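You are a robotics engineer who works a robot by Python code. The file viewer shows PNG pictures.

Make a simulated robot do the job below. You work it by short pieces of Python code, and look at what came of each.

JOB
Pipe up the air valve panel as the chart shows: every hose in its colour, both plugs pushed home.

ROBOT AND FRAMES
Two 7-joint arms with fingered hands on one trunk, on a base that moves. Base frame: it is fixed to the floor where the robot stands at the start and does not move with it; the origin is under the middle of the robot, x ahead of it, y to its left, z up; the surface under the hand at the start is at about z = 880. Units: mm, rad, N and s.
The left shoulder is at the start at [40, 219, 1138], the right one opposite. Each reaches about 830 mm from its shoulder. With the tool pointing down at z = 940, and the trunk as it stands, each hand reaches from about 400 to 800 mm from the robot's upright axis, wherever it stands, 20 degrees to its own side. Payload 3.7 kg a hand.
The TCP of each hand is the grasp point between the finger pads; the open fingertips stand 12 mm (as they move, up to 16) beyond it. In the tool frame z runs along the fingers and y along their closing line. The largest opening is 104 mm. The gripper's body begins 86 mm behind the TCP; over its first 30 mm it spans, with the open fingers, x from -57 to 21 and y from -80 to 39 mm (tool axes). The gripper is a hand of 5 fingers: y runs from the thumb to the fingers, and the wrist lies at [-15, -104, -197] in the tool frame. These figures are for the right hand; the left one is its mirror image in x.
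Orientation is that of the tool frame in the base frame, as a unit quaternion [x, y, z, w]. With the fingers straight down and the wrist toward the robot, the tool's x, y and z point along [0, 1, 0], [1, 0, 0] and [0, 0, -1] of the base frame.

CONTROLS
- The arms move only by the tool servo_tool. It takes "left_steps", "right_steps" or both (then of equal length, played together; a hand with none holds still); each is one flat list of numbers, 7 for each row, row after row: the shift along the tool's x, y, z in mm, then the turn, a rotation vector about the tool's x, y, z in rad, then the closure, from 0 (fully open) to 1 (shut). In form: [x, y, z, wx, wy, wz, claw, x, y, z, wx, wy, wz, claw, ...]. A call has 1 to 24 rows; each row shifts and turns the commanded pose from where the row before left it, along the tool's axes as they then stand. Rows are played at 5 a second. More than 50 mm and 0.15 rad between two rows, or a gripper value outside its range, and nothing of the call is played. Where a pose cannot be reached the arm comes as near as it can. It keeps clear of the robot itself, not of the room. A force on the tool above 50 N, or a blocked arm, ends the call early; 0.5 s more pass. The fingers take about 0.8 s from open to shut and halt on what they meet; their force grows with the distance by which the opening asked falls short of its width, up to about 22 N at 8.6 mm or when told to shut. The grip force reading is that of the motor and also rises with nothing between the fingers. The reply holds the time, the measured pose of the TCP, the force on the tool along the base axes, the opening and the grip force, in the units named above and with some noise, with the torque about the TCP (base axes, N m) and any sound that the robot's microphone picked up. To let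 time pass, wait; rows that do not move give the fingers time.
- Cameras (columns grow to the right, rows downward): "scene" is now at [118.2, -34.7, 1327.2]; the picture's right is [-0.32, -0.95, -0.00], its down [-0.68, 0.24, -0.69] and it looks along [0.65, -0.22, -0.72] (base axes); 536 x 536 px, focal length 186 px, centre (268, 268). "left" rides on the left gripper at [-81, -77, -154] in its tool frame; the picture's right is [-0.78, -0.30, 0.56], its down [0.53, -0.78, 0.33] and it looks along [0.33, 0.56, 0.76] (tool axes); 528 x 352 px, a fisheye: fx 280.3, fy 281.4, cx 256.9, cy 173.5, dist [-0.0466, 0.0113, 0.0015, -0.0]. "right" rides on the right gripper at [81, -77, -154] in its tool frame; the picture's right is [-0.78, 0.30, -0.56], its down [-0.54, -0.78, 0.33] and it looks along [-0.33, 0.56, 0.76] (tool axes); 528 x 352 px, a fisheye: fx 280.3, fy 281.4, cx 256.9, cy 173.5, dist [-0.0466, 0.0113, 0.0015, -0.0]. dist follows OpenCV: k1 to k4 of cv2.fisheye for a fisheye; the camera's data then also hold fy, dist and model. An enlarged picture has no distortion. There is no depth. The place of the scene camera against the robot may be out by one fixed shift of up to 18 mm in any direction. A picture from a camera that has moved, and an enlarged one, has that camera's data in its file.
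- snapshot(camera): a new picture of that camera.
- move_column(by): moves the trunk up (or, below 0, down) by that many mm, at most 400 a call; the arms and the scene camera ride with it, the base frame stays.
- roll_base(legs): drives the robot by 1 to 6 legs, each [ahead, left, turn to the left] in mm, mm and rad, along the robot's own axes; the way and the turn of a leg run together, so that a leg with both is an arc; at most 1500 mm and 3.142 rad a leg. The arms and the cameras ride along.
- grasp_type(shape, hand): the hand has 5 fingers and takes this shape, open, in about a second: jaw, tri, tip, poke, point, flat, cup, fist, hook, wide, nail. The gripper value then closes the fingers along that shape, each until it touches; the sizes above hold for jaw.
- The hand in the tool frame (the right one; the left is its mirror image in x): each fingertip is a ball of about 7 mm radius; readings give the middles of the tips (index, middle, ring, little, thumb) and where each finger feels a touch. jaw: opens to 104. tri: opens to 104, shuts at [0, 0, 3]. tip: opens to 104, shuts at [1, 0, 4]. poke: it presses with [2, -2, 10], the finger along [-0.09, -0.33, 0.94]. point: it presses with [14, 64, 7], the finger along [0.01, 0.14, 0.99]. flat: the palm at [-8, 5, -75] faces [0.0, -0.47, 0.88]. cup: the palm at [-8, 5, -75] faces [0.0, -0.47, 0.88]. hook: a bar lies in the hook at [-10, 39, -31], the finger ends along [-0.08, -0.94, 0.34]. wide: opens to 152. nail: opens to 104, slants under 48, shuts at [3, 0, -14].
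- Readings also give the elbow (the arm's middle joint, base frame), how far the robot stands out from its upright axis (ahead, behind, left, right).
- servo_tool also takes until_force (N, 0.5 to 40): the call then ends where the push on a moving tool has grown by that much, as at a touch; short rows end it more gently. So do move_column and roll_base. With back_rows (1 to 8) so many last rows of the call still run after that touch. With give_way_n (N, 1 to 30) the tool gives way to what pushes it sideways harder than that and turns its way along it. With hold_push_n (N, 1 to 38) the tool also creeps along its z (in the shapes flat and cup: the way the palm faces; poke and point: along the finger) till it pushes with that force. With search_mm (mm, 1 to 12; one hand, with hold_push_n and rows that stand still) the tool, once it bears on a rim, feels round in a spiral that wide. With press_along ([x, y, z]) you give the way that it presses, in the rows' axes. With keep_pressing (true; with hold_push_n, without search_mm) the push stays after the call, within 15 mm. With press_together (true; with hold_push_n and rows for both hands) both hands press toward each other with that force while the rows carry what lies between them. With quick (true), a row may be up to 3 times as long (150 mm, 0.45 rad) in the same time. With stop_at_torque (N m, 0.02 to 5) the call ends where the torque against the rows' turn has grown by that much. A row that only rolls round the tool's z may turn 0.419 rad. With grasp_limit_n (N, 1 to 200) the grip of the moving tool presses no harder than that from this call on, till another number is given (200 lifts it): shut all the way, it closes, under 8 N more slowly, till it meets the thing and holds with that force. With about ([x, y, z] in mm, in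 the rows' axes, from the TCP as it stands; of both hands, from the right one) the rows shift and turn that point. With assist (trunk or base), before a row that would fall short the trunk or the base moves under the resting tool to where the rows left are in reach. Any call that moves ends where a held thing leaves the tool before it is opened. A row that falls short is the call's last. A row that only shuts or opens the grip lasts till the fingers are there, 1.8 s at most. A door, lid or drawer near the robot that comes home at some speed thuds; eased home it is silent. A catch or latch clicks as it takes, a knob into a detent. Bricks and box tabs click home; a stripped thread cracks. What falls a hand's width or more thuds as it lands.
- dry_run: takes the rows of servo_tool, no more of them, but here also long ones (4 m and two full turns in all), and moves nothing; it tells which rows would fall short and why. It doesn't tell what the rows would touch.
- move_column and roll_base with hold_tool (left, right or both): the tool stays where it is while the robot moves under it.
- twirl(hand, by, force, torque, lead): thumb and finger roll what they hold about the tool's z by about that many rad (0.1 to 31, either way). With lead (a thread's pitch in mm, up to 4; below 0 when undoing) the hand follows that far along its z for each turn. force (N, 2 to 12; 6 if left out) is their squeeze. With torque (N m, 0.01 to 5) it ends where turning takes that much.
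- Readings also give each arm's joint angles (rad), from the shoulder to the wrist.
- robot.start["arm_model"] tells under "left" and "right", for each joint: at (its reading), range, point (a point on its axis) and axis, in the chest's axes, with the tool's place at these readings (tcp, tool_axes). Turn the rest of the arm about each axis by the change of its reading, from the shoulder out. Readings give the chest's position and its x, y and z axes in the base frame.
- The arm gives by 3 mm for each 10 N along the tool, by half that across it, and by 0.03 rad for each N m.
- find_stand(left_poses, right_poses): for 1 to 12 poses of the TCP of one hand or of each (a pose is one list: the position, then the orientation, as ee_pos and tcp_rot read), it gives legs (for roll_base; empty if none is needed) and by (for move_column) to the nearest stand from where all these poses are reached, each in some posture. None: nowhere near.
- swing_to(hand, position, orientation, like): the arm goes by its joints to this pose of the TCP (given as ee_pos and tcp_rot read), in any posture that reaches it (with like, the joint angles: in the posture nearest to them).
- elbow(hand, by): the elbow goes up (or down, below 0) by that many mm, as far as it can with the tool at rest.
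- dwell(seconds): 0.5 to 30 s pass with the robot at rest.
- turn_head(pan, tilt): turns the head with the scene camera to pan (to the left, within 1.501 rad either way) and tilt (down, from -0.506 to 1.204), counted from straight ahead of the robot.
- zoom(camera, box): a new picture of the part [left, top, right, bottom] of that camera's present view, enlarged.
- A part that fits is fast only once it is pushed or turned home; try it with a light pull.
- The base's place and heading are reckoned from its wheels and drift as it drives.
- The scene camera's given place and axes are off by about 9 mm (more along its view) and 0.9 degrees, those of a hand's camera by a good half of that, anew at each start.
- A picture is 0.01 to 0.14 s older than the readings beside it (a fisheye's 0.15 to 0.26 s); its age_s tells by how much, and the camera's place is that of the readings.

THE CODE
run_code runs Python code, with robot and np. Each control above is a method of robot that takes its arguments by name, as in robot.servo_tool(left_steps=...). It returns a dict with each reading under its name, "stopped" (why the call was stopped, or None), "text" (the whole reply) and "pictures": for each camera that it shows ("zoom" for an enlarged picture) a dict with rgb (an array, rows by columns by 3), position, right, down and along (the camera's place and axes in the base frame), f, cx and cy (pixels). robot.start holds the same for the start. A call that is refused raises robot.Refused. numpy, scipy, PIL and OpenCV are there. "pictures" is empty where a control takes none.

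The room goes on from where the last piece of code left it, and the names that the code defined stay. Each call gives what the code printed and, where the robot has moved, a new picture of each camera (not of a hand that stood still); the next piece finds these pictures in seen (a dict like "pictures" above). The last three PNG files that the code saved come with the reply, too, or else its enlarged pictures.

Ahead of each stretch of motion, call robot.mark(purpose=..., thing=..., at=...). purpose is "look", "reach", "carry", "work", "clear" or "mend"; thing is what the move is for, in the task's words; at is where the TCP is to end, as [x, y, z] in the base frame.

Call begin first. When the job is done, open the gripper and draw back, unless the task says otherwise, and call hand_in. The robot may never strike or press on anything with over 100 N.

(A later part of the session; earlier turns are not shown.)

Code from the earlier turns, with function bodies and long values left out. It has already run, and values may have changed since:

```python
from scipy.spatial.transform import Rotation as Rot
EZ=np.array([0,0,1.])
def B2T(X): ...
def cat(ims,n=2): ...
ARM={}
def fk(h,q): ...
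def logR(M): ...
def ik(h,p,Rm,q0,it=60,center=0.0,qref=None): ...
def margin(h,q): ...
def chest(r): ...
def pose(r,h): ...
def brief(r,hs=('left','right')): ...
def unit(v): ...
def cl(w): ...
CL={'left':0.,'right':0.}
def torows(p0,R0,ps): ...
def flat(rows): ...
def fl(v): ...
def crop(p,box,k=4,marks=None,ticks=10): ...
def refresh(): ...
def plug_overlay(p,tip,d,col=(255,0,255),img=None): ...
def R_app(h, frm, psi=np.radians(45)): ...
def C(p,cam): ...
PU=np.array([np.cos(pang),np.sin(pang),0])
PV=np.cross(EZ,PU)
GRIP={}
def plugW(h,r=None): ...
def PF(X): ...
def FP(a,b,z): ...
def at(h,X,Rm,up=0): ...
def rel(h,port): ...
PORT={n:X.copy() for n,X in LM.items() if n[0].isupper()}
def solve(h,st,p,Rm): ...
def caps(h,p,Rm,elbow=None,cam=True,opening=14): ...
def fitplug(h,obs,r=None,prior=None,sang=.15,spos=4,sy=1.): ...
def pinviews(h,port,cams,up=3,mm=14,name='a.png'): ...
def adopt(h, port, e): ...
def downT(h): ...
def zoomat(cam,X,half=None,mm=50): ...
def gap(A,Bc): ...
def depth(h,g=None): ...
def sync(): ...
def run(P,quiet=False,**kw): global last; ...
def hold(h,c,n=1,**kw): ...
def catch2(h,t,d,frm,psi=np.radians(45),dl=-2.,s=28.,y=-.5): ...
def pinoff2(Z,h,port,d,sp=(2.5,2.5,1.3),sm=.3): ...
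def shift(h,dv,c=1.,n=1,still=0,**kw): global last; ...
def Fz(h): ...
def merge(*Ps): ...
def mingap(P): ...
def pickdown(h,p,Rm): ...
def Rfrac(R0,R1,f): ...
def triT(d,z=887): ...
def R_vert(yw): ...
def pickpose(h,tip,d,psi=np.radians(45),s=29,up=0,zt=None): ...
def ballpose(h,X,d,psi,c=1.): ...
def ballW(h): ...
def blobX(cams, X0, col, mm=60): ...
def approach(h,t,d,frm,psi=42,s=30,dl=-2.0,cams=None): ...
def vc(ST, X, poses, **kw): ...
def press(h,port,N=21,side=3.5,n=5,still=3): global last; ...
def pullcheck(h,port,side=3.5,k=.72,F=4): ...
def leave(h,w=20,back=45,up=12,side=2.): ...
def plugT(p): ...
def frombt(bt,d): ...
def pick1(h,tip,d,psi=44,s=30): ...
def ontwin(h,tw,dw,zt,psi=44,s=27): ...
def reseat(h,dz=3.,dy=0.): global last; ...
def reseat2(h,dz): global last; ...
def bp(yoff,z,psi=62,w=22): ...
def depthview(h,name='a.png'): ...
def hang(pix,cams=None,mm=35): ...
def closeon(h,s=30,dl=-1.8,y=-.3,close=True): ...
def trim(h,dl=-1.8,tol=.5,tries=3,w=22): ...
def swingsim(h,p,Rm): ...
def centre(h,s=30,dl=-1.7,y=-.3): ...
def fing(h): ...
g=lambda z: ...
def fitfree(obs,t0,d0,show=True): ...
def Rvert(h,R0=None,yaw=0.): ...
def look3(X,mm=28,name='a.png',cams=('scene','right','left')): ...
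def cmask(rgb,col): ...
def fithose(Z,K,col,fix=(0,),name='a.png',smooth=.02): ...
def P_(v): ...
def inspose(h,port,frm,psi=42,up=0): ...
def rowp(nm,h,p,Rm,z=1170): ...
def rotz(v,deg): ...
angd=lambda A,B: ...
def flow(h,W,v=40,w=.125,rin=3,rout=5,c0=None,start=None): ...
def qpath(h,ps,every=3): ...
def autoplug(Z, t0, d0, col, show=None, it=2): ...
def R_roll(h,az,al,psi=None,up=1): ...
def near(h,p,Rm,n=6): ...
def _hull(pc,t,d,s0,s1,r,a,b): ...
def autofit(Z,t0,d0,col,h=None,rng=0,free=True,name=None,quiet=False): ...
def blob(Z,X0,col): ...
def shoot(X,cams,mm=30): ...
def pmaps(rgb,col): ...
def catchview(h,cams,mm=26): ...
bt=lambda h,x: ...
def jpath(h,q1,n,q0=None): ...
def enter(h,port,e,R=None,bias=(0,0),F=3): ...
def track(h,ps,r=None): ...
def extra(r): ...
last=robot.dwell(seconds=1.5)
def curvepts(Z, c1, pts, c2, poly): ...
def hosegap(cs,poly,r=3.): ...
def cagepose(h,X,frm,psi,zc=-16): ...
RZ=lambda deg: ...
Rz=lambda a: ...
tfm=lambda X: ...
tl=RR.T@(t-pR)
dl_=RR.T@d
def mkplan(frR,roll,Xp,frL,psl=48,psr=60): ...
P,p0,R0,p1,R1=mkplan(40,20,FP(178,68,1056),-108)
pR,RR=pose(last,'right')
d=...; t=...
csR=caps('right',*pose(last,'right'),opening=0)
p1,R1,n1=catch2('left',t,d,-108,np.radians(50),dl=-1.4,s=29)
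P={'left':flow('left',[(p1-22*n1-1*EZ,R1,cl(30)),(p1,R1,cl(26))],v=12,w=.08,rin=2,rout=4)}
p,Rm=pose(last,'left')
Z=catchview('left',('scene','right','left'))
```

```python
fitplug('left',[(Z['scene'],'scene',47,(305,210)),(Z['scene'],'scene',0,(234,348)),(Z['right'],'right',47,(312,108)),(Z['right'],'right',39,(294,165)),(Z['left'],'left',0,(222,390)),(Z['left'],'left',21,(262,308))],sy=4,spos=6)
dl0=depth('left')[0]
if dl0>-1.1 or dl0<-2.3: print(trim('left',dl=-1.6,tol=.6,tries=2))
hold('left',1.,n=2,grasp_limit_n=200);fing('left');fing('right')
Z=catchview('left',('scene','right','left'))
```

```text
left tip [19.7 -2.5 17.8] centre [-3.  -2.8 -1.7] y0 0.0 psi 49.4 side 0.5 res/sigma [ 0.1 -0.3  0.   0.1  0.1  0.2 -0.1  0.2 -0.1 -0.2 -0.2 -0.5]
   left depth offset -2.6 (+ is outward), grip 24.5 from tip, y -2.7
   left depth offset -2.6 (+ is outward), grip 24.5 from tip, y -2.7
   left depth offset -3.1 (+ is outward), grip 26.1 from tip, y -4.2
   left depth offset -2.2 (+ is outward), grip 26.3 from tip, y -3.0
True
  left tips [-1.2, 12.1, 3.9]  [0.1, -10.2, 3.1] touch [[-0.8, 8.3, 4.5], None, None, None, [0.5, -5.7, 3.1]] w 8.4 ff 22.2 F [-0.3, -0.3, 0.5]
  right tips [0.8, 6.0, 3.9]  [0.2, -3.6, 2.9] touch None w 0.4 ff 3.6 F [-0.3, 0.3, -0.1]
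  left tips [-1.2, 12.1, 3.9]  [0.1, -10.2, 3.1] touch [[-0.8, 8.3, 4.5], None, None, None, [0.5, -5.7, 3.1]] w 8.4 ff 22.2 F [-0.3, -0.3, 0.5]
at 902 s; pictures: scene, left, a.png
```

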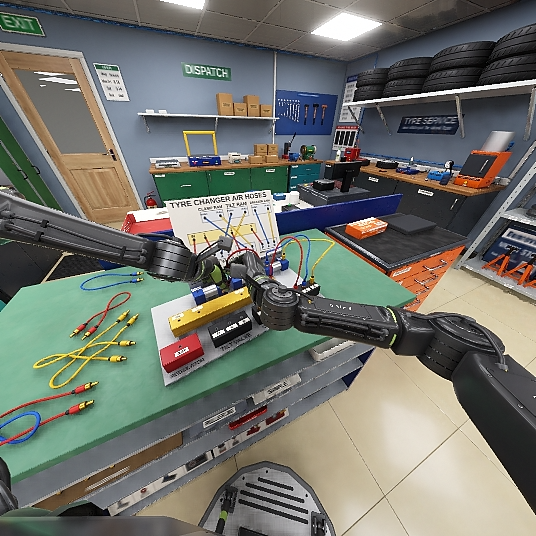

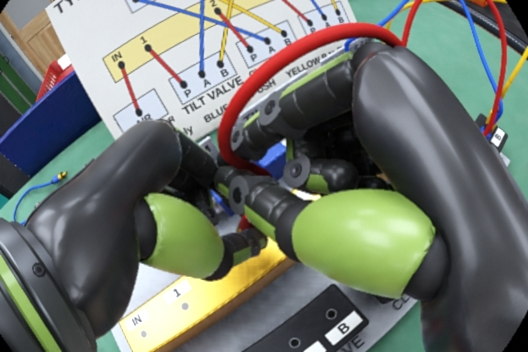

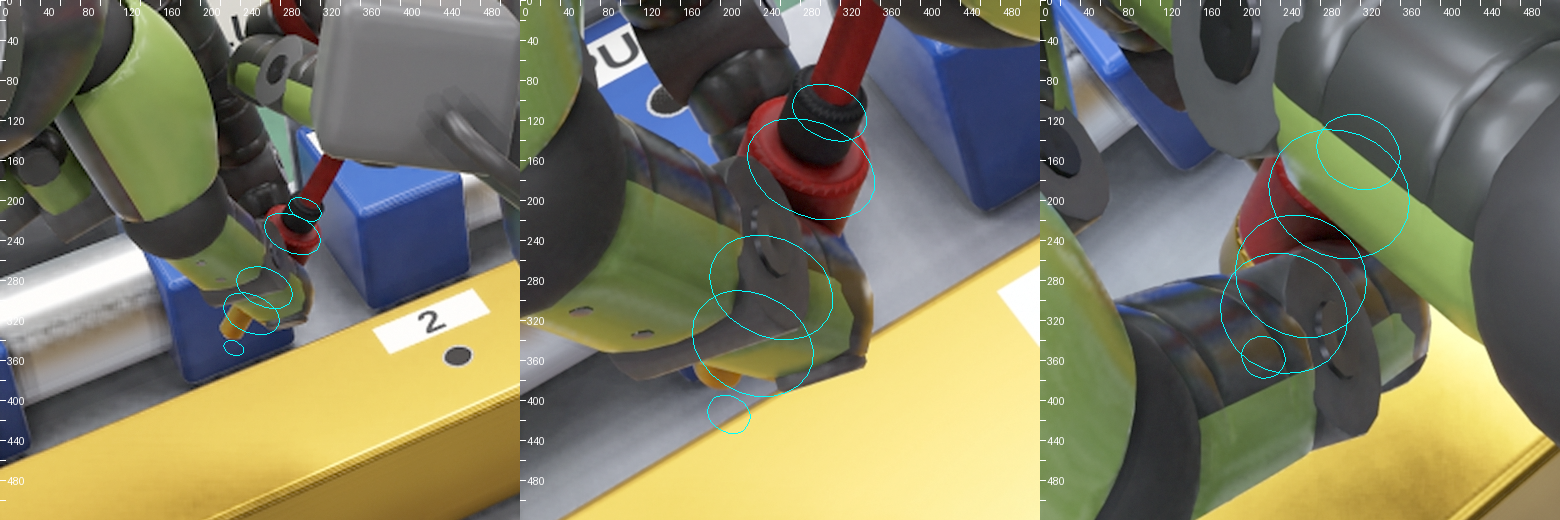

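```python
fitplug('left',[(Z['scene'],'scene',47,(303,203)),(Z['scene'],'scene',0,(231,332)),(Z['right'],'right',47,(310,93)),(Z['right'],'right',39,(285,147)),(Z['right'],'right',0,(197,370))],sy=1,spos=5);depth('left')
pR,RR=pose(last,'right');nr=unit(RR[:,2]*[1,1,0]);Rk=R_app('right',45,np.radians(55))
WR=[(pR-28*nr+2*EZ,RR,cl(30)),(pR-55*nr-22*PV-6*PU+4*EZ,RR,cl(30)),(FP(215,-60,1055),Rfrac(RR,Rk,.6),cl(30)),(FP(272,-88,1040),Rk,cl(30))]
PR=[(pR,RR,cl(28))]*2+flow('right',WR,v=22,c0=cl(28))
Rm=Rvert('left',R_app('left',-105,np.radians(50)),0) if False else None
print([PF(x[0]).round() for x in PR[::2]]);mingap({'right':PR})
```

```text
left tip [21.4  3.4 19.2] centre [-1.6  1.2  0.1] y0 1.1 psi 50.3 side 4.2 res/sigma [ 0.4 -0.2 -0.8 -0.4 -0.6  0.3  0.3 -0.2  0.8  0.3]
   left depth offset -2.2 (+ is outward), grip 27.0 from tip, y 1.4
[array([ 171.,   80., 1050.]), array([ 173.,   77., 1050.]), array([ 185.,   51., 1052.]), array([ 192.,    9., 1054.]), array([ 203.,  -35., 1055.]), array([ 222.,  -67., 1054.]), array([ 251.,  -83., 1046.]), array([ 270.,  -88., 1041.])]
  min hand gap 6 at row 0
at 902 s; pictures: none, as the robot has not moved
```

```python
Rv=Rvert('left');y_=Rv[:,1];print('frm',np.degrees(np.arctan2(y_@PV,y_@PU))-180)
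Rv=Rvert('left',yaw=3)
pL,RL=pose(last,'left');tw,dw=plugW('left')
PL=flow('left',[at('left',tw+(PORT['M2']-tw)*np.array([.6,.6,.2]),Rfrac(RL,Rv,.65)),at('left',PORT['M2'],Rv,6)],v=12,w=.07)
P={'right':PR,'left':[(pL,RL,1.)]*7+PL};N=max(len(v) for v in P.values())
for k in P: P[k]+=[P[k][-1]]*(N-len(P[k]))
mingap({k:v[3:] for k,v in P.items()});track('left',P['left'])
robot.mark(purpose='carry',thing='red plug to manifold port 2',at=fl(PL[-1][0]))
run(P);rel('left','M2');fing('left')
Z=catchview('left',('scene','right','left'));ZP=pinviews('left','M2',('scene','right'),name='b.png')
```

```text
frm -109.26782443439707
  min hand gap 12 at row 0
  track left end [-1.12  2.12  0.71  2.08  0.27 -0.52  2.78] min margin 0.03 maxerr 2.4 elbow over table z 1229
   right err [ 0.5 -0.3  1.2] rot 0.003
   left err [-0.9  0.8  0.3] rot 0.004
   left M2 pin [-0.8  0.8  6.3] tilt 0.2 0.2 F [-0.7 -0.3 -0.7]
  left tips [-1.2, 12.1, 3.9]  [0.1, -10.2, 3.1] touch [[-0.8, 7.5, 4.0], None, None, None, [-1.0, -5.9, 2.7]] w 8.2 ff 21.4 F [-0.7, -0.3, -0.7]
  left tips [-1.2, 12.1, 3.9]  [0.1, -10.2, 3.1] touch [[-0.8, 7.5, 4.0], None, None, None, [-1.0, -5.9, 2.7]] w 8.2 ff 21.4 F [-0.7, -0.3, -0.7]
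at 907 s; pictures: scene, right, left, a.png, b.png
```

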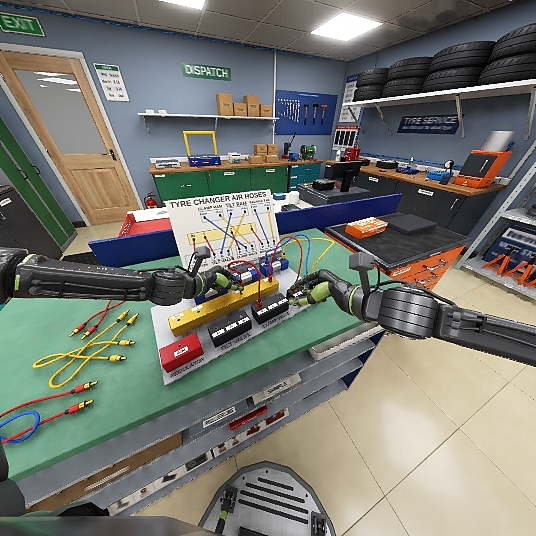

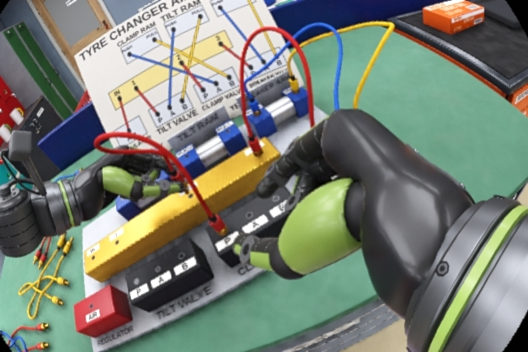

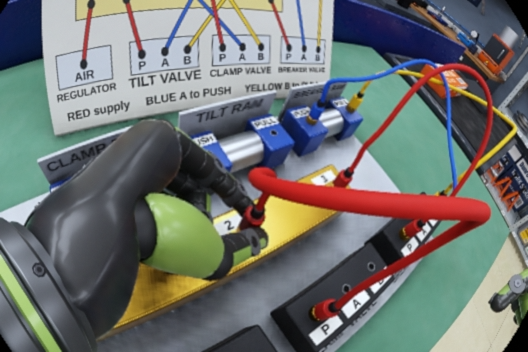

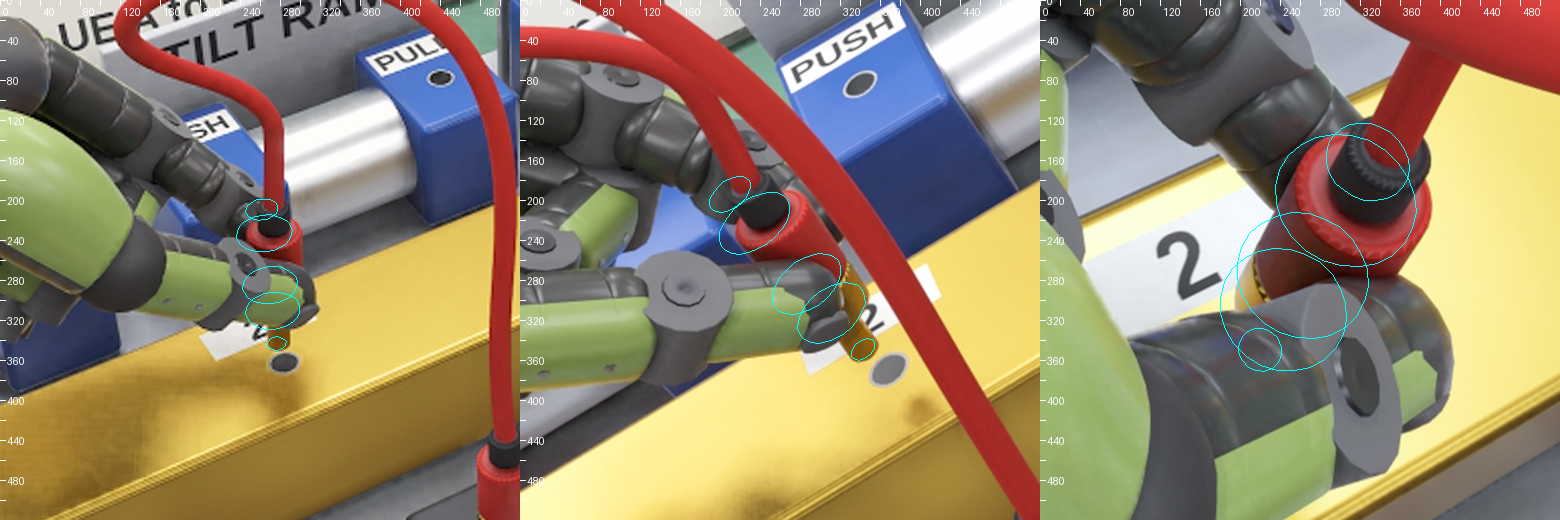

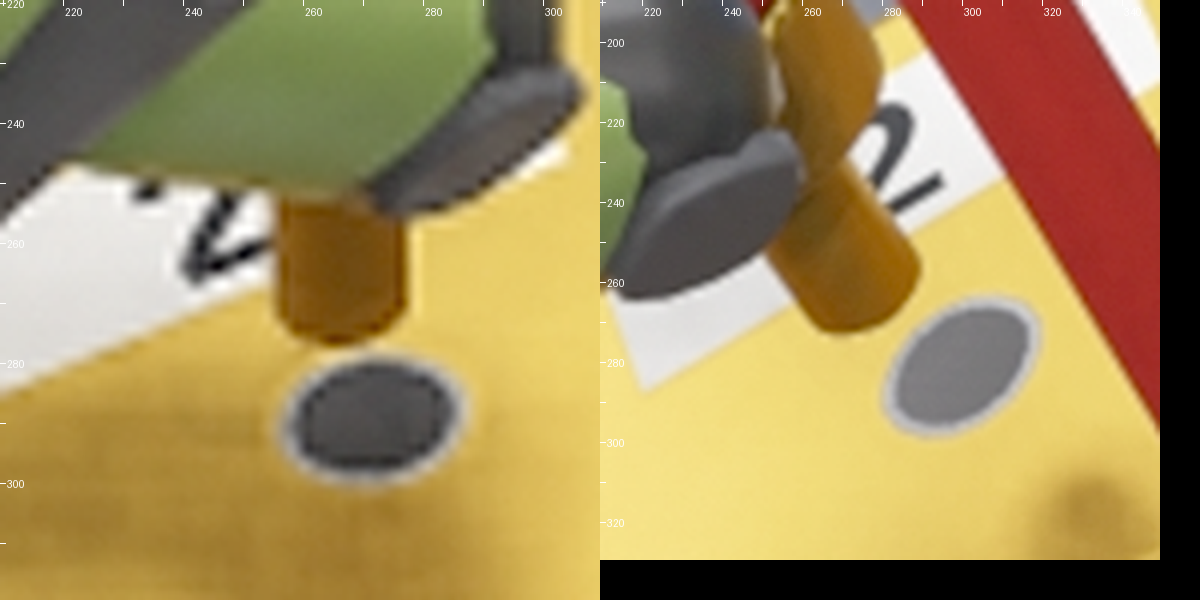

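```python
fitplug('left',[(Z['scene'],'scene',47,(274,209)),(Z['scene'],'scene',0,(279,342)),(Z['right'],'right',47,(226,188)),(Z['right'],'right',39,(250,222)),(Z['right'],'right',0,(343,348)),(Z['left'],'left',47,(346,158)),(Z['left'],'left',39,(323,198))],sy=1,spos=5);depth('left');rel('left','M2')
e=pinoff2(ZP,'left','M2',{'scene':((266.5,269),(271.5,289.5)),'right':((275.5,259.5),(300,281))})
adopt('left','M2',e)
e2=enter('left','M2',e,R=Rvert('left'))
ZP=pinviews('left','M2',('scene','right'),name='b.png')
```

```text
left tip [21.   3.4 19.4] centre [-3.   0.9  1.6] y0 0.9 psi 53.5 side 4.9 res/sigma [ 0.  -0.4 -0.9  0.4 -0.3  0.6 -0.9 -0.9  1.  -0.1  1.   0.2  0.8 -0. ]
   left depth offset -0.3 (+ is outward), grip 26.9 from tip, y 1.1
   left M2 pin [-0.4  0.8  6.5] tilt -2.7 1.7 F [-0.7 -0.3 -0.7]
pin offset [-0.9  0.1  7.3] model [-0.4  0.8  6.5] res/sig [-0.2 -0.3  0.6 -0.3  0.   0.3 -0. ] sd [0.2 0.6 0.6]
   left M2 pin [0.4 1.  1.2] tilt -0.3 -0.0 F [-0.2  0.5 -1.2]
  >> ["stopped in row 4 (left hand): the force on the tool changed by as much as was asked; the commanded pose now lies on the row's line, as far along as the tool got"]
   left M2 pin [-0.7  0.1 -4.1] tilt 0.3 -0.3 F [1.  1.9 0.4]
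  left tips [-1.2, 12.1, 3.9]  [-1.5, -10.5, 2.6] touch [[-0.3, 7.7, 4.5], None, None, None, [-1.1, -5.2, 2.5]] w 8.3 ff 22.0 F [1.1, 1.8, 0.4]
  thumb moved [-1.6 -0.3 -0.5]
at 909 s; pictures: scene, left, b.png
```

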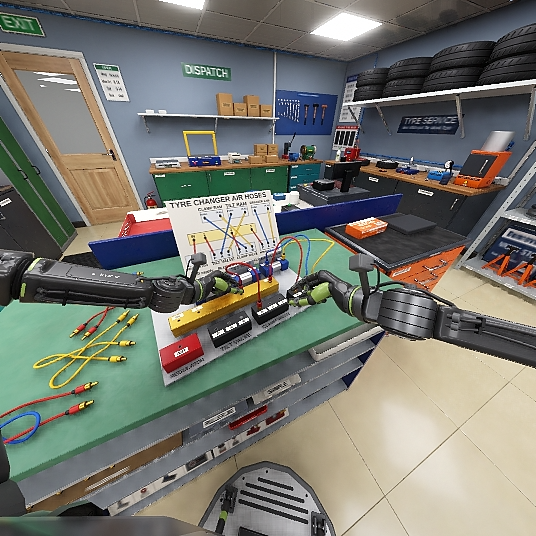

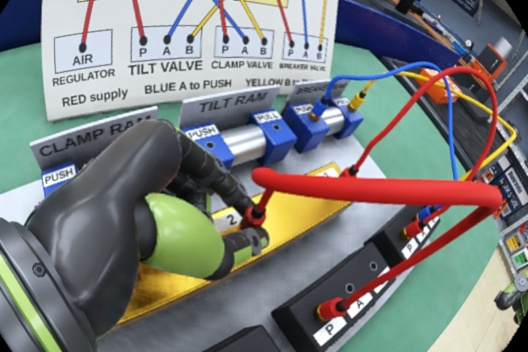

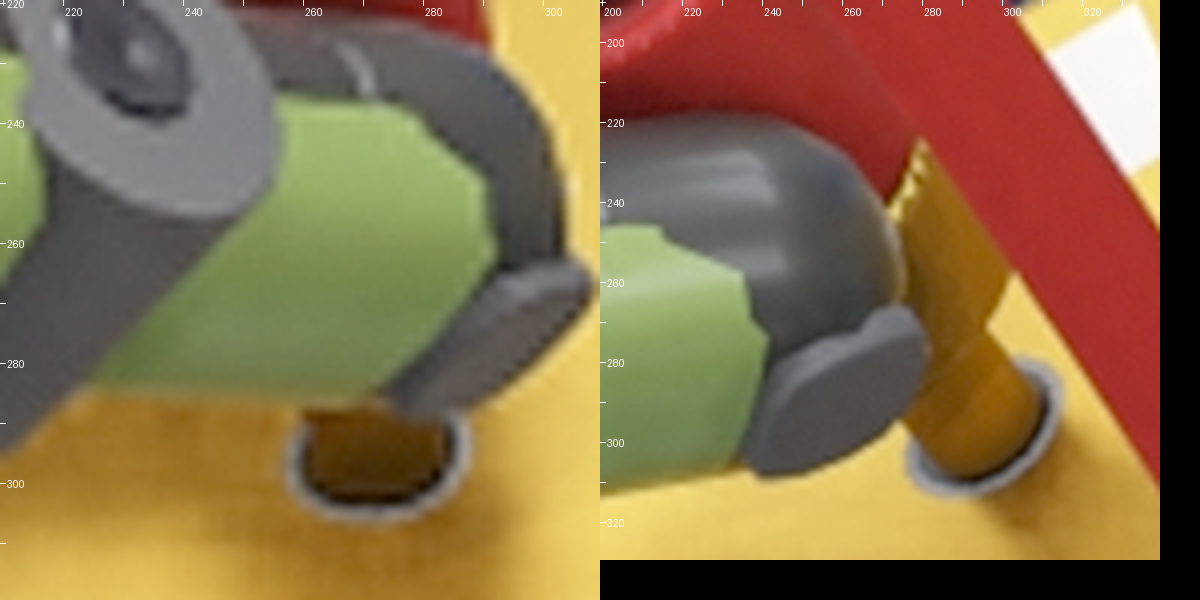

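```python
def press(h,port,N=21,side=3.5,n=5,still=3,fwd=0.):
    global last
    t_,d_=GRIP[h];nn=unit(np.cross([0,1.,0],d_));nn*=np.sign(nn[2]);s=(np.array([0,-side,0])+fwd*nn)/n
    last=robot.servo_tool(**{h+'_steps':flat([[*s,0,0,0,1.]]*n+[[0,0,0,0,0,0,1.]]*still)},hold_push_n=N,press_along=downT(h));ex=extra(last);print('  >>',ex);sync()
    rel(h,port);fing(h);return any('snap' in e for e in ex)
def seatview(h,port,cams,Z1=None,name='a.png'):
    refresh();Z=shoot(PORT[port]+16*EZ,cams,30);L=([(cams[0],Z1)] if Z1 else [])+list(Z.items())
    cat([crop(g(dict(z,rgb=np.array(plug_overlay(C(z,c_),PORT[port]-14*EZ,-EZ,col=(0,255,255))))),(140,110,440,400),2,ticks=20) for c_,z in L],len(L)).save(name)
ok=press('left','M2',side=2.5,fwd=.8)
Z1=zoomat('right',PORT['M2']+16*EZ,mm=30)
if ok: pullcheck('left','M2',side=2.5,k=.9)
seatview('left','M2',('right','scene'),Z1)
```

```text
>> ['left hand out of reach, approached as far as the arm can: row 2 (row 2: joint 1, 7 at its end (1 is at the shoulder); short by 0.0 mm and 0.0 rad)']
   left M2 pin [ 0.4 -0.  -6.5] tilt 0.1 0.2 F [0.9 1.5 4.3]
  left tips [-1.2, 12.1, 3.9]  [-1.3, -10.1, 3.2] touch [[-0.5, 7.9, 4.2], None, None, None, [-2.2, -4.8, 3.2]] w 8.4 ff 21.9 F [1.0, 1.4, 4.3]
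at 910 s; pictures: scene, left, a.png
```

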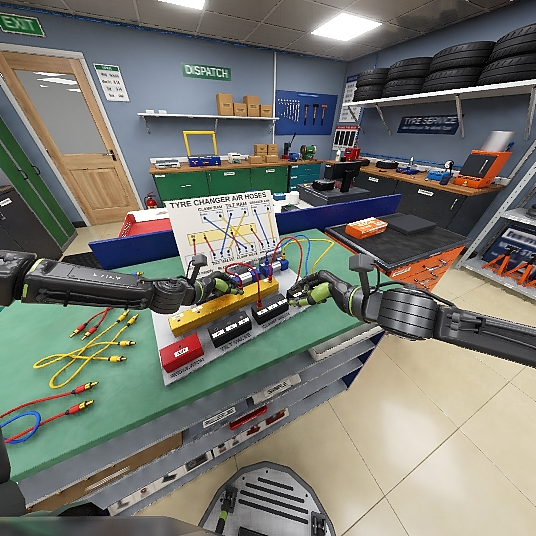

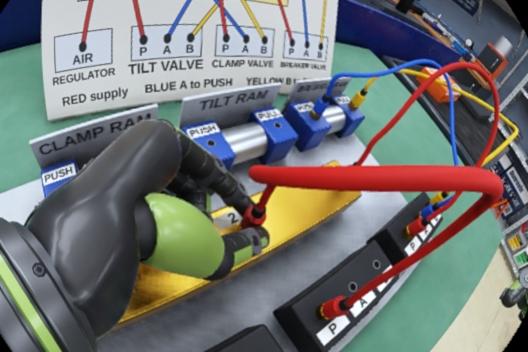

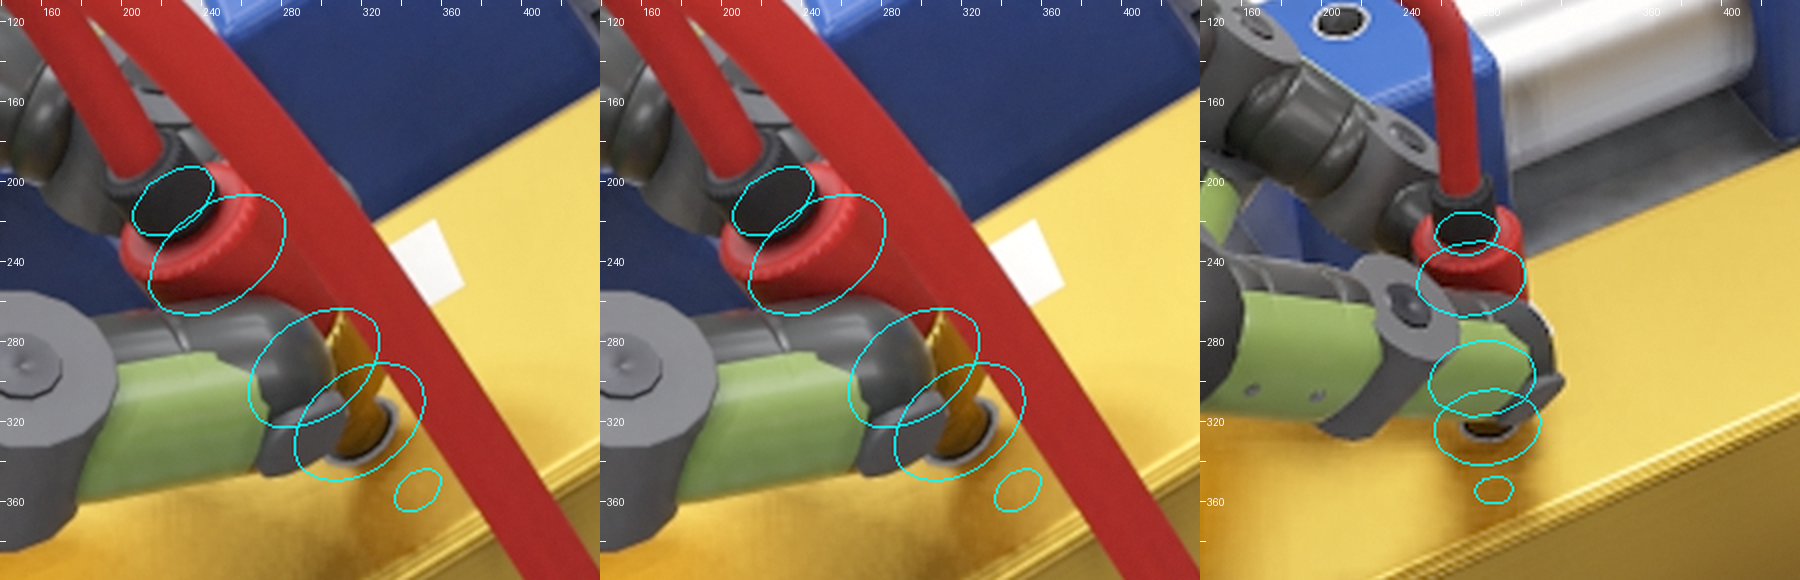

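```python
brief(last,('left',));print(B2T(last['left_elbow']),last['text'][-700:-380])
c,Cm=chest(last);p,Rm=pose(last,'left');q=np.array(last['left_joint angles'])
def selfmotion(h,p,Rm,q,dz,n=14):
    out=[]
    for k in range(n):
        x,Rr,Pj,Ax=fk(h,q);J=np.vstack([np.cross(Ax,x-Pj).T/300,Ax.T]);nv=np.linalg.svd(J)[2][-1]
        e0=(Cm@Pj[3])[2];e1=(Cm@fk(h,q+1e-3*nv)[2][3])[2];nv=nv*np.sign((e1-e0)*dz)
        for j in range(4):
            q,e,er=ik(h,Cm.T@(p-c),Cm.T@Rm,q+.08*nv,it=6)
        print('  elbow',B2T(c+Cm@fk(h,q)[2][3]).round(),np.array2string(q,precision=2),'m %.2f e %.1f'%(margin(h,q),e))
selfmotion('left',p-12*EZ,Rm,q,-1)
```

```text
t 909.8 stopped None base T [ 542.9 -320.9] hd 54.8 chest z 1168.6
  left T [688.8 220.  951.9] F [1.0, 1.4, 4.3] w 8.4 ff 21.9 q [-1.17  2.1   0.69  2.06  0.05 -0.49  2.97]
[ 260.2  126.4 1222.5] right_torque: [-0.02, 0.02, -0.02]
right_grip_width: 28.9
right_finger_force: 0.0
right_shape: tip
right_fingertips: [[0.7, 21.8, 3.4], [-7.9, -4.3, -46.4], [-24.4, -6.9, -55.1], [-35.3, -7.9, -61.6], [-0.5, -23.0, 3.0]]
right_joint angles: [1.408, 0.794, -1.494, 2.218, 0.639, -0.785, 2.129]
right_elbow: [1286.4, -999.
  elbow [ 262.  126. 1231.] [-1.12  2.12  0.7   2.05  0.01 -0.5   2.97] m 0.03 e 45.0
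  elbow [ 262.  126. 1231.] [-1.12  2.12  0.7   2.05  0.01 -0.5   2.97] m 0.03 e 45.0
  elbow [ 262.  126. 1231.] [-1.12  2.12  0.7   2.05  0.01 -0.5   2.97] m 0.03 e 45.0
  elbow [ 262.  126. 1231.] [-1.12  2.12  0.7   2.05  0.01 -0.5   2.97] m 0.03 e 45.0
  elbow [ 262.  126. 1231.] [-1.12  2.12  0.7   2.05  0.01 -0.5   2.97] m 0.03 e 45.0
  elbow [ 262.  126. 1231.] [-1.12  2.12  0.7   2.05  0.01 -0.5   2.97] m 0.03 e 45.0
  elbow [ 262.  126. 1231.] [-1.12  2.12  0.7   2.05  0.01 -0.5   2.97] m 0.03 e 45.0
  elbow [ 262.  126. 1231.] [-1.12  2.12  0.7   2.05  0.01 -0.5   2.97] m 0.03 e 45.0
  elbow [ 262.  126. 1231.] [-1.12  2.12  0.7   2.05  0.01 -0.5   2.97] m 0.03 e 45.0
  elbow [ 262.  126. 1231.] [-1.12  2.12  0.7   2.05  0.01 -0.5   2.97] m 0.03 e 45.0
  elbow [ 262.  126. 1231.] [-1.12  2.12  0.7   2.05  0.01 -0.5   2.97] m 0.03 e 45.0
  elbow [ 262.  126. 1231.] [-1.12  2.12  0.7   2.05  0.01 -0.5   2.97] m 0.03 e 45.0
  elbow [ 262.  126. 1231.] [-1.12  2.12  0.7   2.05  0.01 -0.5   2.97] m 0.03 e 45.0
  elbow [ 262.  126. 1231.] [-1.12  2.12  0.7   2.05  0.01 -0.5   2.97] m 0.03 e 45.0
at 910 s; pictures: none, as the robot has not moved
```

```python
def ikfree(h,p,Rm,q,it=8):
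    q=np.array(q,float)
    for k in range(it):
        x,Rr,Pj,Ax=fk(h,q);e=np.r_[(p-x)/300,logR(Rm@Rr.T)];J=np.vstack([np.cross(Ax,x-Pj).T/300,Ax.T]);q=q+J.T@np.linalg.solve(J@J.T+1e-6*np.eye(6),e)
    return q
def circle(h,p,Rm,q0,sgn,n=16,dc=0):
    q=np.array(q0,float);nv0=None;cc=c+dc*EZ
    for k in range(n*4):
        x,Rr,Pj,Ax=fk(h,q);J=np.vstack([np.cross(Ax,x-Pj).T/300,Ax.T]);nv=np.linalg.svd(J)[2][-1]
        nv=nv*(np.sign(nv[0])*sgn if nv0 is None else np.sign(nv@nv0));nv0=nv
        q=ikfree(h,Cm.T@(p-cc),Cm.T@Rm,q+.1*nv)
        if k%4==3: print('  ',B2T(cc+Cm@fk(h,q)[2][3]).round(),np.array2string(q,precision=2),'m %.2f'%margin(h,q))
print(ARM['left']['rng'].round(3).T)
circle('left',p-14*EZ,Rm,q,1,n=8);print();circle('left',p-14*EZ,Rm,q,-1,n=12)
print(solve('left',(c,Cm),p-14*EZ,Rm))
```

```text
[[-1.2 -0.4 -2.6  0.  -2.9 -2.  -3. ]
 [ 3.   2.6  2.6  2.5  2.9  2.   3. ]]
   [ 286.  133. 1240.] [-1.11  2.21  0.54  2.04 -0.16 -0.5   3.27] m -0.27
   [ 314.  132. 1270.] [-1.02  2.33  0.37  2.04 -0.32 -0.54  3.55] m -0.55
   [ 352.  127. 1298.] [-0.96  2.48  0.22  2.03 -0.48 -0.61  3.84] m -0.84
   [ 402.  116. 1322.] [-0.93  2.67  0.07  2.03 -0.59 -0.71  4.12] m -1.12
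   [ 461.   97. 1336.] [-0.93  2.88 -0.08  2.03 -0.66 -0.84  4.38] m -1.38
   [ 525.   70. 1333.] [-0.96  3.1  -0.23  2.03 -0.67 -0.99  4.63] m -1.63
   [ 584.   38. 1312.] [-1.04  3.33 -0.4   2.03 -0.65 -1.15  4.85] m -1.85
   [ 632.    4. 1275.] [-1.15  3.53 -0.6   2.03 -0.59 -1.29  5.07] m -2.07

   [ 249.  126. 1184.] [-1.4   2.04  0.94  2.04  0.16 -0.5   2.76] m -0.25
   [ 237.  121. 1157.] [-1.59  2.    1.18  2.04  0.28 -0.53  2.56] m -0.44
   [ 229.  114. 1132.] [-1.81  1.97  1.44  2.04  0.38 -0.56  2.38] m -0.66
   [ 224.  107. 1106.] [-2.04  1.97  1.72  2.04  0.46 -0.6   2.22] m -0.89
   [ 222.   97. 1079.] [-2.27  2.    1.99  2.04  0.53 -0.65  2.06] m -1.11
   [ 223.   85. 1047.] [-2.48  2.06  2.27  2.04  0.6  -0.71  1.9 ] m -1.33
   [ 231.   67. 1008.] [-2.67  2.17  2.53  2.04  0.64 -0.8   1.72] m -1.52
   [251.  42. 963.] [-2.81  2.33  2.77  2.04  0.67 -0.92  1.51] m -1.66
   [287.  10. 919.] [-2.89  2.54  2.97  2.04  0.66 -1.07  1.29] m -1.73
   [339. -24. 886.] [-2.91  2.77  3.14  2.04  0.62 -1.22  1.07] m -1.76
   [402. -56. 870.] [-2.89  3.01  3.31  2.04  0.54 -1.36  0.85] m -1.74
   [469. -82. 874.] [-2.83  3.24  3.47  2.04  0.44 -1.48  0.62] m -1.68
(np.float64(0.4780898575927055), array([ 0.4,  0.9, -0.5,  2. ,  0.7, -0.8,  1.6]))
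at 910 s; pictures: none, as the robot has not moved
```

```python
robot.mark(purpose='work',thing='press the red plug home in M2',at=fl(pose(last,'left')[0]-11*EZ))
last=robot.move_column(by=-26,until_force=13);print(extra(last),last['stopped']);sync();rel('left','M2');fing('left');brief(last,('left',))
seatview('left','M2',('right','scene','left'))
```

```text
['stopped: the force on the tool changed by as much as was asked; the commanded pose is now the measured one'] the force on the tool changed by as much as was asked; the commanded pose is now the measured one
   left M2 pin [  0.7   0.3 -12.6] tilt 0.2 0.8 F [-0.6 -1.   2.7]
  left tips [-1.6, 11.0, 4.0]  [-1.8, -10.9, 2.6] touch [[-2.0, 8.5, 3.2], None, None, [49.5, 9.8, -41.9], [-1.9, -6.0, 3.5]] w 8.8 ff 22.0 F [-0.7, -1.0, 2.7]
t 911.5 stopped the force on the tool changed by as much as was asked; the commanded pose is now the measured one base T [ 542.8 -321. ] hd 54.8 chest z 1157.6
  left T [689.  220.1 945.7] F [-0.7, -1.0, 2.7] w 8.8 ff 22.0 q [-1.14  2.12  0.66  2.07  0.05 -0.49  2.98]
at 912 s; pictures: scene, right, left, a.png
```

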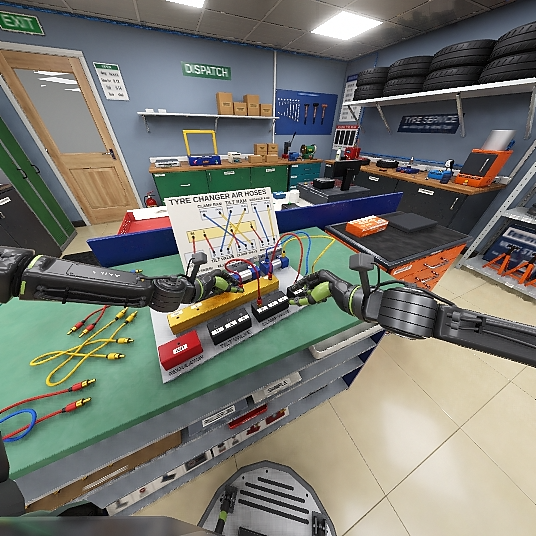

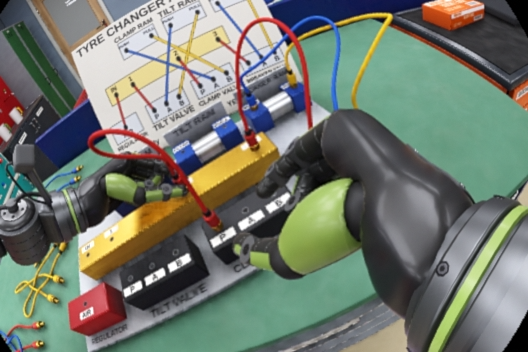

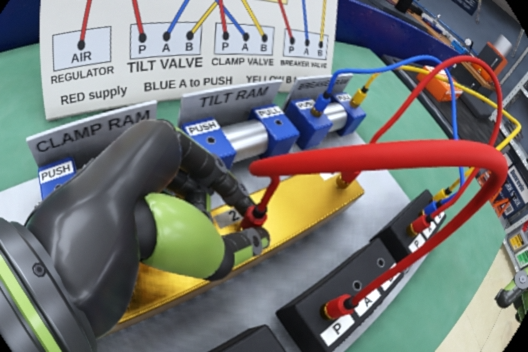

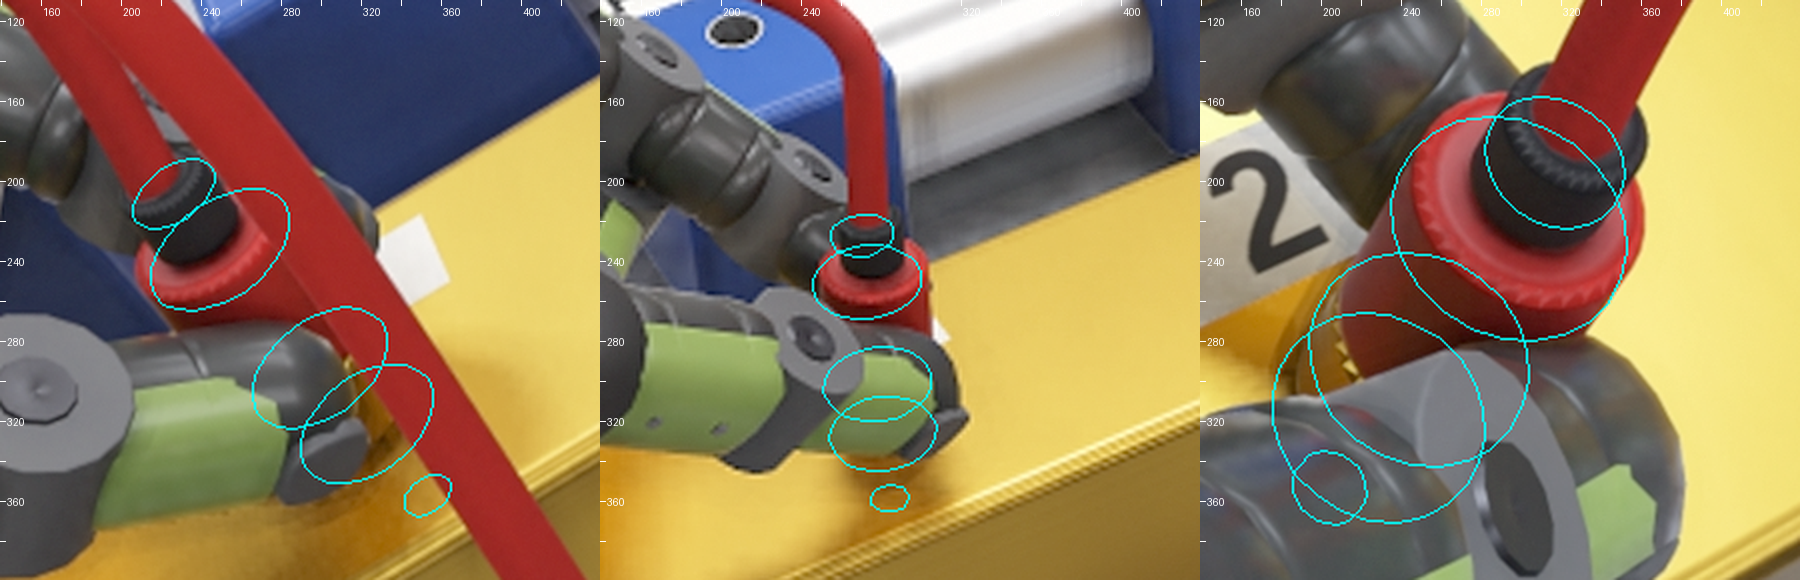

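```python
p,Rm=pose(last,'left');tw,dw=plugW('left');B=ballW('left')
for deg in(6,-6):
    Rn=Rm@Rot.from_rotvec([0,np.radians(deg),0]).as_matrix();pn=B-Rn@np.array([-.6,0,3.8])
    print(deg,'little z',(p+Rm@np.array([49.5,9.8,-41.9]))[2].round(1),(pn+Rn@np.array([49.5,9.8,-41.9]))[2].round(1))
    r_=robot.dry_run(left_steps=flat(torows(p,Rm,[(pn,Rn,1.),(pn-8*EZ,Rn,1.),(pn-16*EZ,Rn,1.)])));print(r_['text'][:260])
```

```text
6 little z 930.3 937.3
every row is in reach
left fingertips at the last pose, as now bent (base frame): [[1061.0, -363.0, 928.0], [1007.0, -356.0, 964.0], [990.0, -352.0, 956.0], [979.0, -349.0, 951.0], [1052.0, -383.0, 929.0]]
-6 little z 930.3 923.4
left hand would fall short: row 1, 2, 3 (row 1: joint 1, 7 at its end (1 is at the shoulder); short by 1.0 mm and 0.087 rad; another posture of the arm reaches the last pose; with assist the robot looks for a place from which the rows are in reach)
left finger
at 912 s; pictures: scene
```

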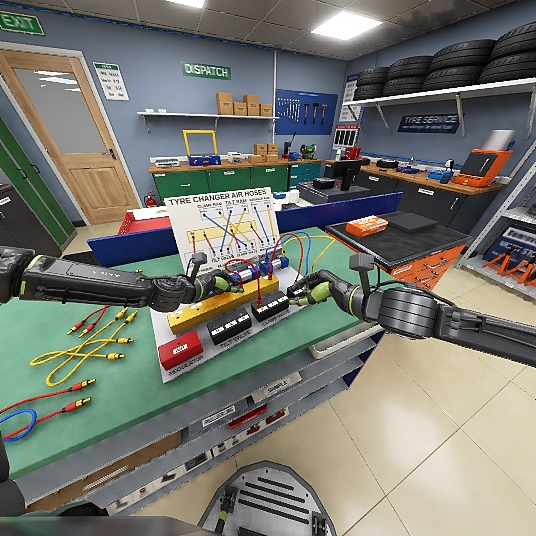

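```python
Rn=Rm@Rot.from_rotvec([0,np.radians(7),0]).as_matrix();nh=unit(Rm[:,2]*[1,1,0]);pn=B+.7*nh-Rn@np.array([-.6,0,3.8])
robot.mark(purpose='work',thing='press the red plug home in M2',at=fl(pn-5*EZ))
run({'left':flow('left',[(pn,Rn,1.)],w=.035,rin=1,rout=2)});fing('left')
p,Rm=pose(last,'left');GRIP['left']=(Rm.T@(tw-p),Rm.T@(-EZ));depth('left')
ok=press('left','M2',side=1.5,n=3,still=3)
Z1=zoomat('right',PORT['M2']+16*EZ,mm=30)
if ok: pullcheck('left','M2',side=1.5,k=.9)
seatview('left','M2',('right','scene'),Z1)
```

```text
>> ['heard: snap']
   left err [-0.3  0.8 -0.2] rot 0.010
  left tips [-1.6, 11.0, 4.0]  [-1.8, -10.9, 2.6] touch [[-1.9, 7.9, 4.3], None, None, None, [-2.4, -5.8, 3.2]] w 8.8 ff 22.2 F [-2.5, -1.4, 1.6]
   left depth offset -0.9 (+ is outward), grip 25.9 from tip, y 0.0
  >> []
   left M2 pin [  1.3  -0.4 -16.5] tilt 0.9 0.6 F [-3.   0.4 20.3]
  left tips [-2.1, 11.3, 2.9]  [-4.2, -11.1, 2.4] touch [[-2.6, 7.5, 4.0], None, None, None, [-3.9, -6.0, 3.6]] w 9.1 ff 21.9 F [-3.0, 0.6, 20.3]
at 914 s; pictures: scene, left, a.png
```

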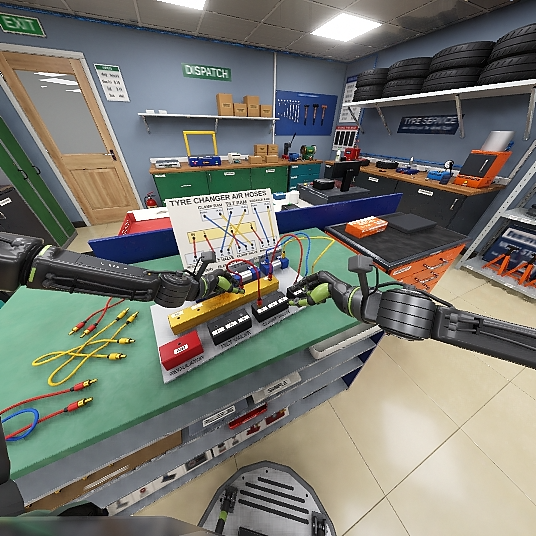

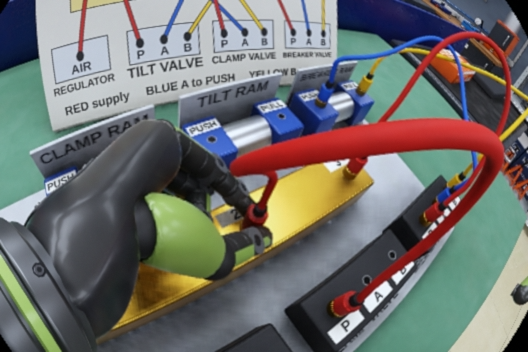

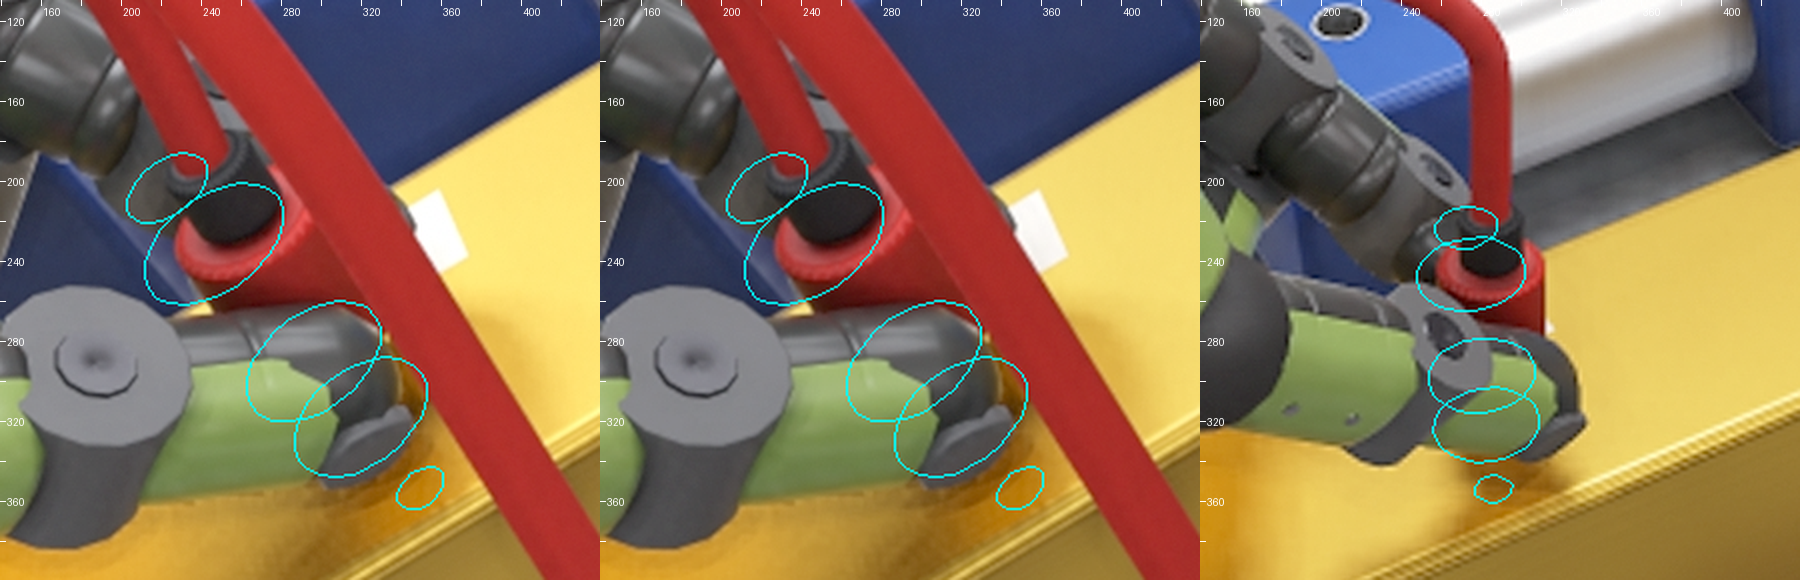

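```python
def pullcheck(h,port,side=3.5,k=.72,F=4,dv=None):
    Rm=pose(last,h)[1];z0=pose(last,h)[0][2]
    robot.mark(purpose='work',thing='light pull on the plug in '+port,at=fl(pose(last,h)[0]+6*EZ))
    shift(h,(Fz(h)+F)*k*EZ+side*Rm[:,1]+(0 if dv is None else dv),n=4,still=2);print('  pull F %.1f rise %.1f'%(Fz(h),pose(last,h)[0][2]-z0))
    if Fz(h)>-3:
        shift(h,(Fz(h)+F+1)*k*EZ,n=1,still=2);print('  pull F %.1f rise %.1f'%(Fz(h),pose(last,h)[0][2]-z0))
    rel(h,port);fing(h)
pullcheck('left','M2',side=1.5,k=.85,dv=-3.5*PU)
seatview('left','M2',('right','scene'),Z1)
```

```text
pull F -1.8 rise 3.0
  pull F -4.6 rise 5.7
   left M2 pin [ -1.3  -0.4 -10.9] tilt -0.5 -0.2 F [ 4.6 -1.7 -3.9]
  left tips [-2.5, 12.3, 4.3]  [0.7, -10.0, 2.3] touch [[-1.4, 8.5, 4.1], None, None, None, [-0.9, -5.3, 2.9]] w 8.4 ff 21.9 F [4.5, -2.0, -3.9]
at 916 s; pictures: scene, left, a.png
```

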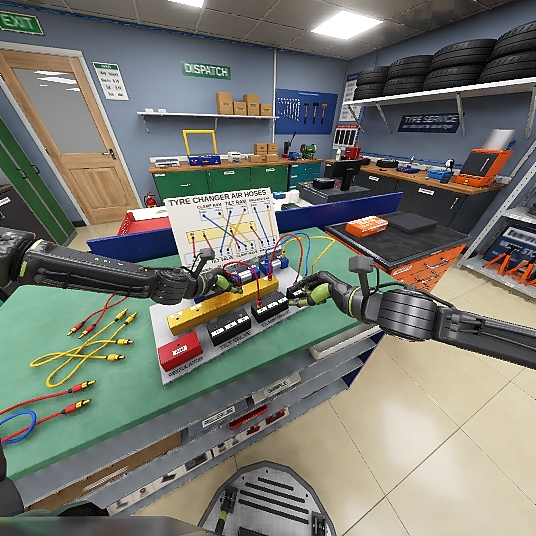

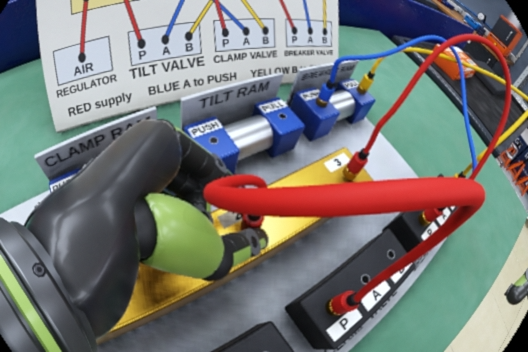

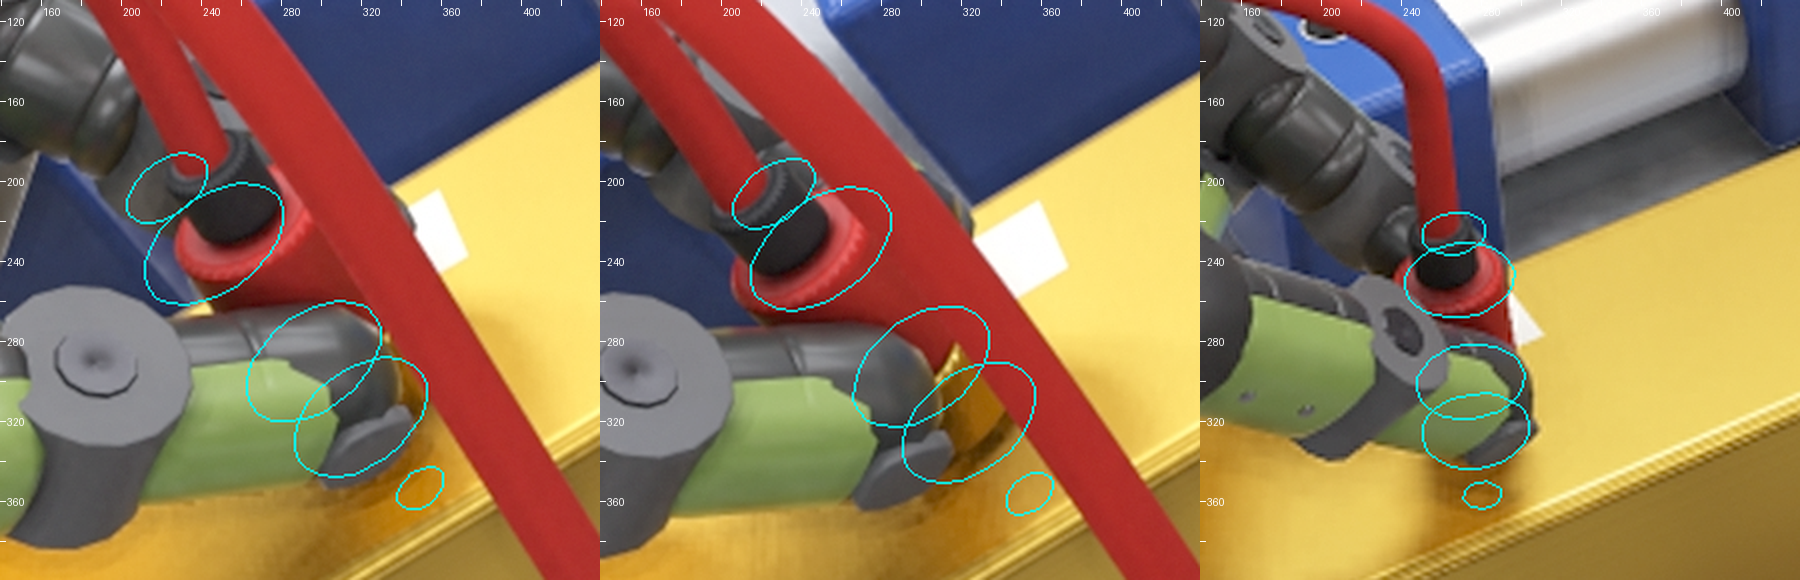

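```python
shift('left',2.2*PU-.8*PV+.8*EZ,n=2,still=3);print(Fz('left'),last['left_mean force'] if 'left_mean force' in last else '');rel('left','M2');fing('left')
seatview('left','M2',('right','scene'),Z1)
```

```text
>> ['heard: pop']
0.88 [0.75, 0.47, 0.88]
   left M2 pin [-0.8  1.9 -5.2] tilt -0.2 0.1 F [1.7 1.8 2.2]
  left tips [-2.5, 12.3, 4.3]  [-2.7, -9.4, 3.1] touch [[-2.0, 8.1, 3.8], None, None, None, [-2.9, -5.9, 3.0]] w 8.3 ff 22.1 F [1.8, 1.7, 2.2]
at 918 s; pictures: scene, left, a.png
```

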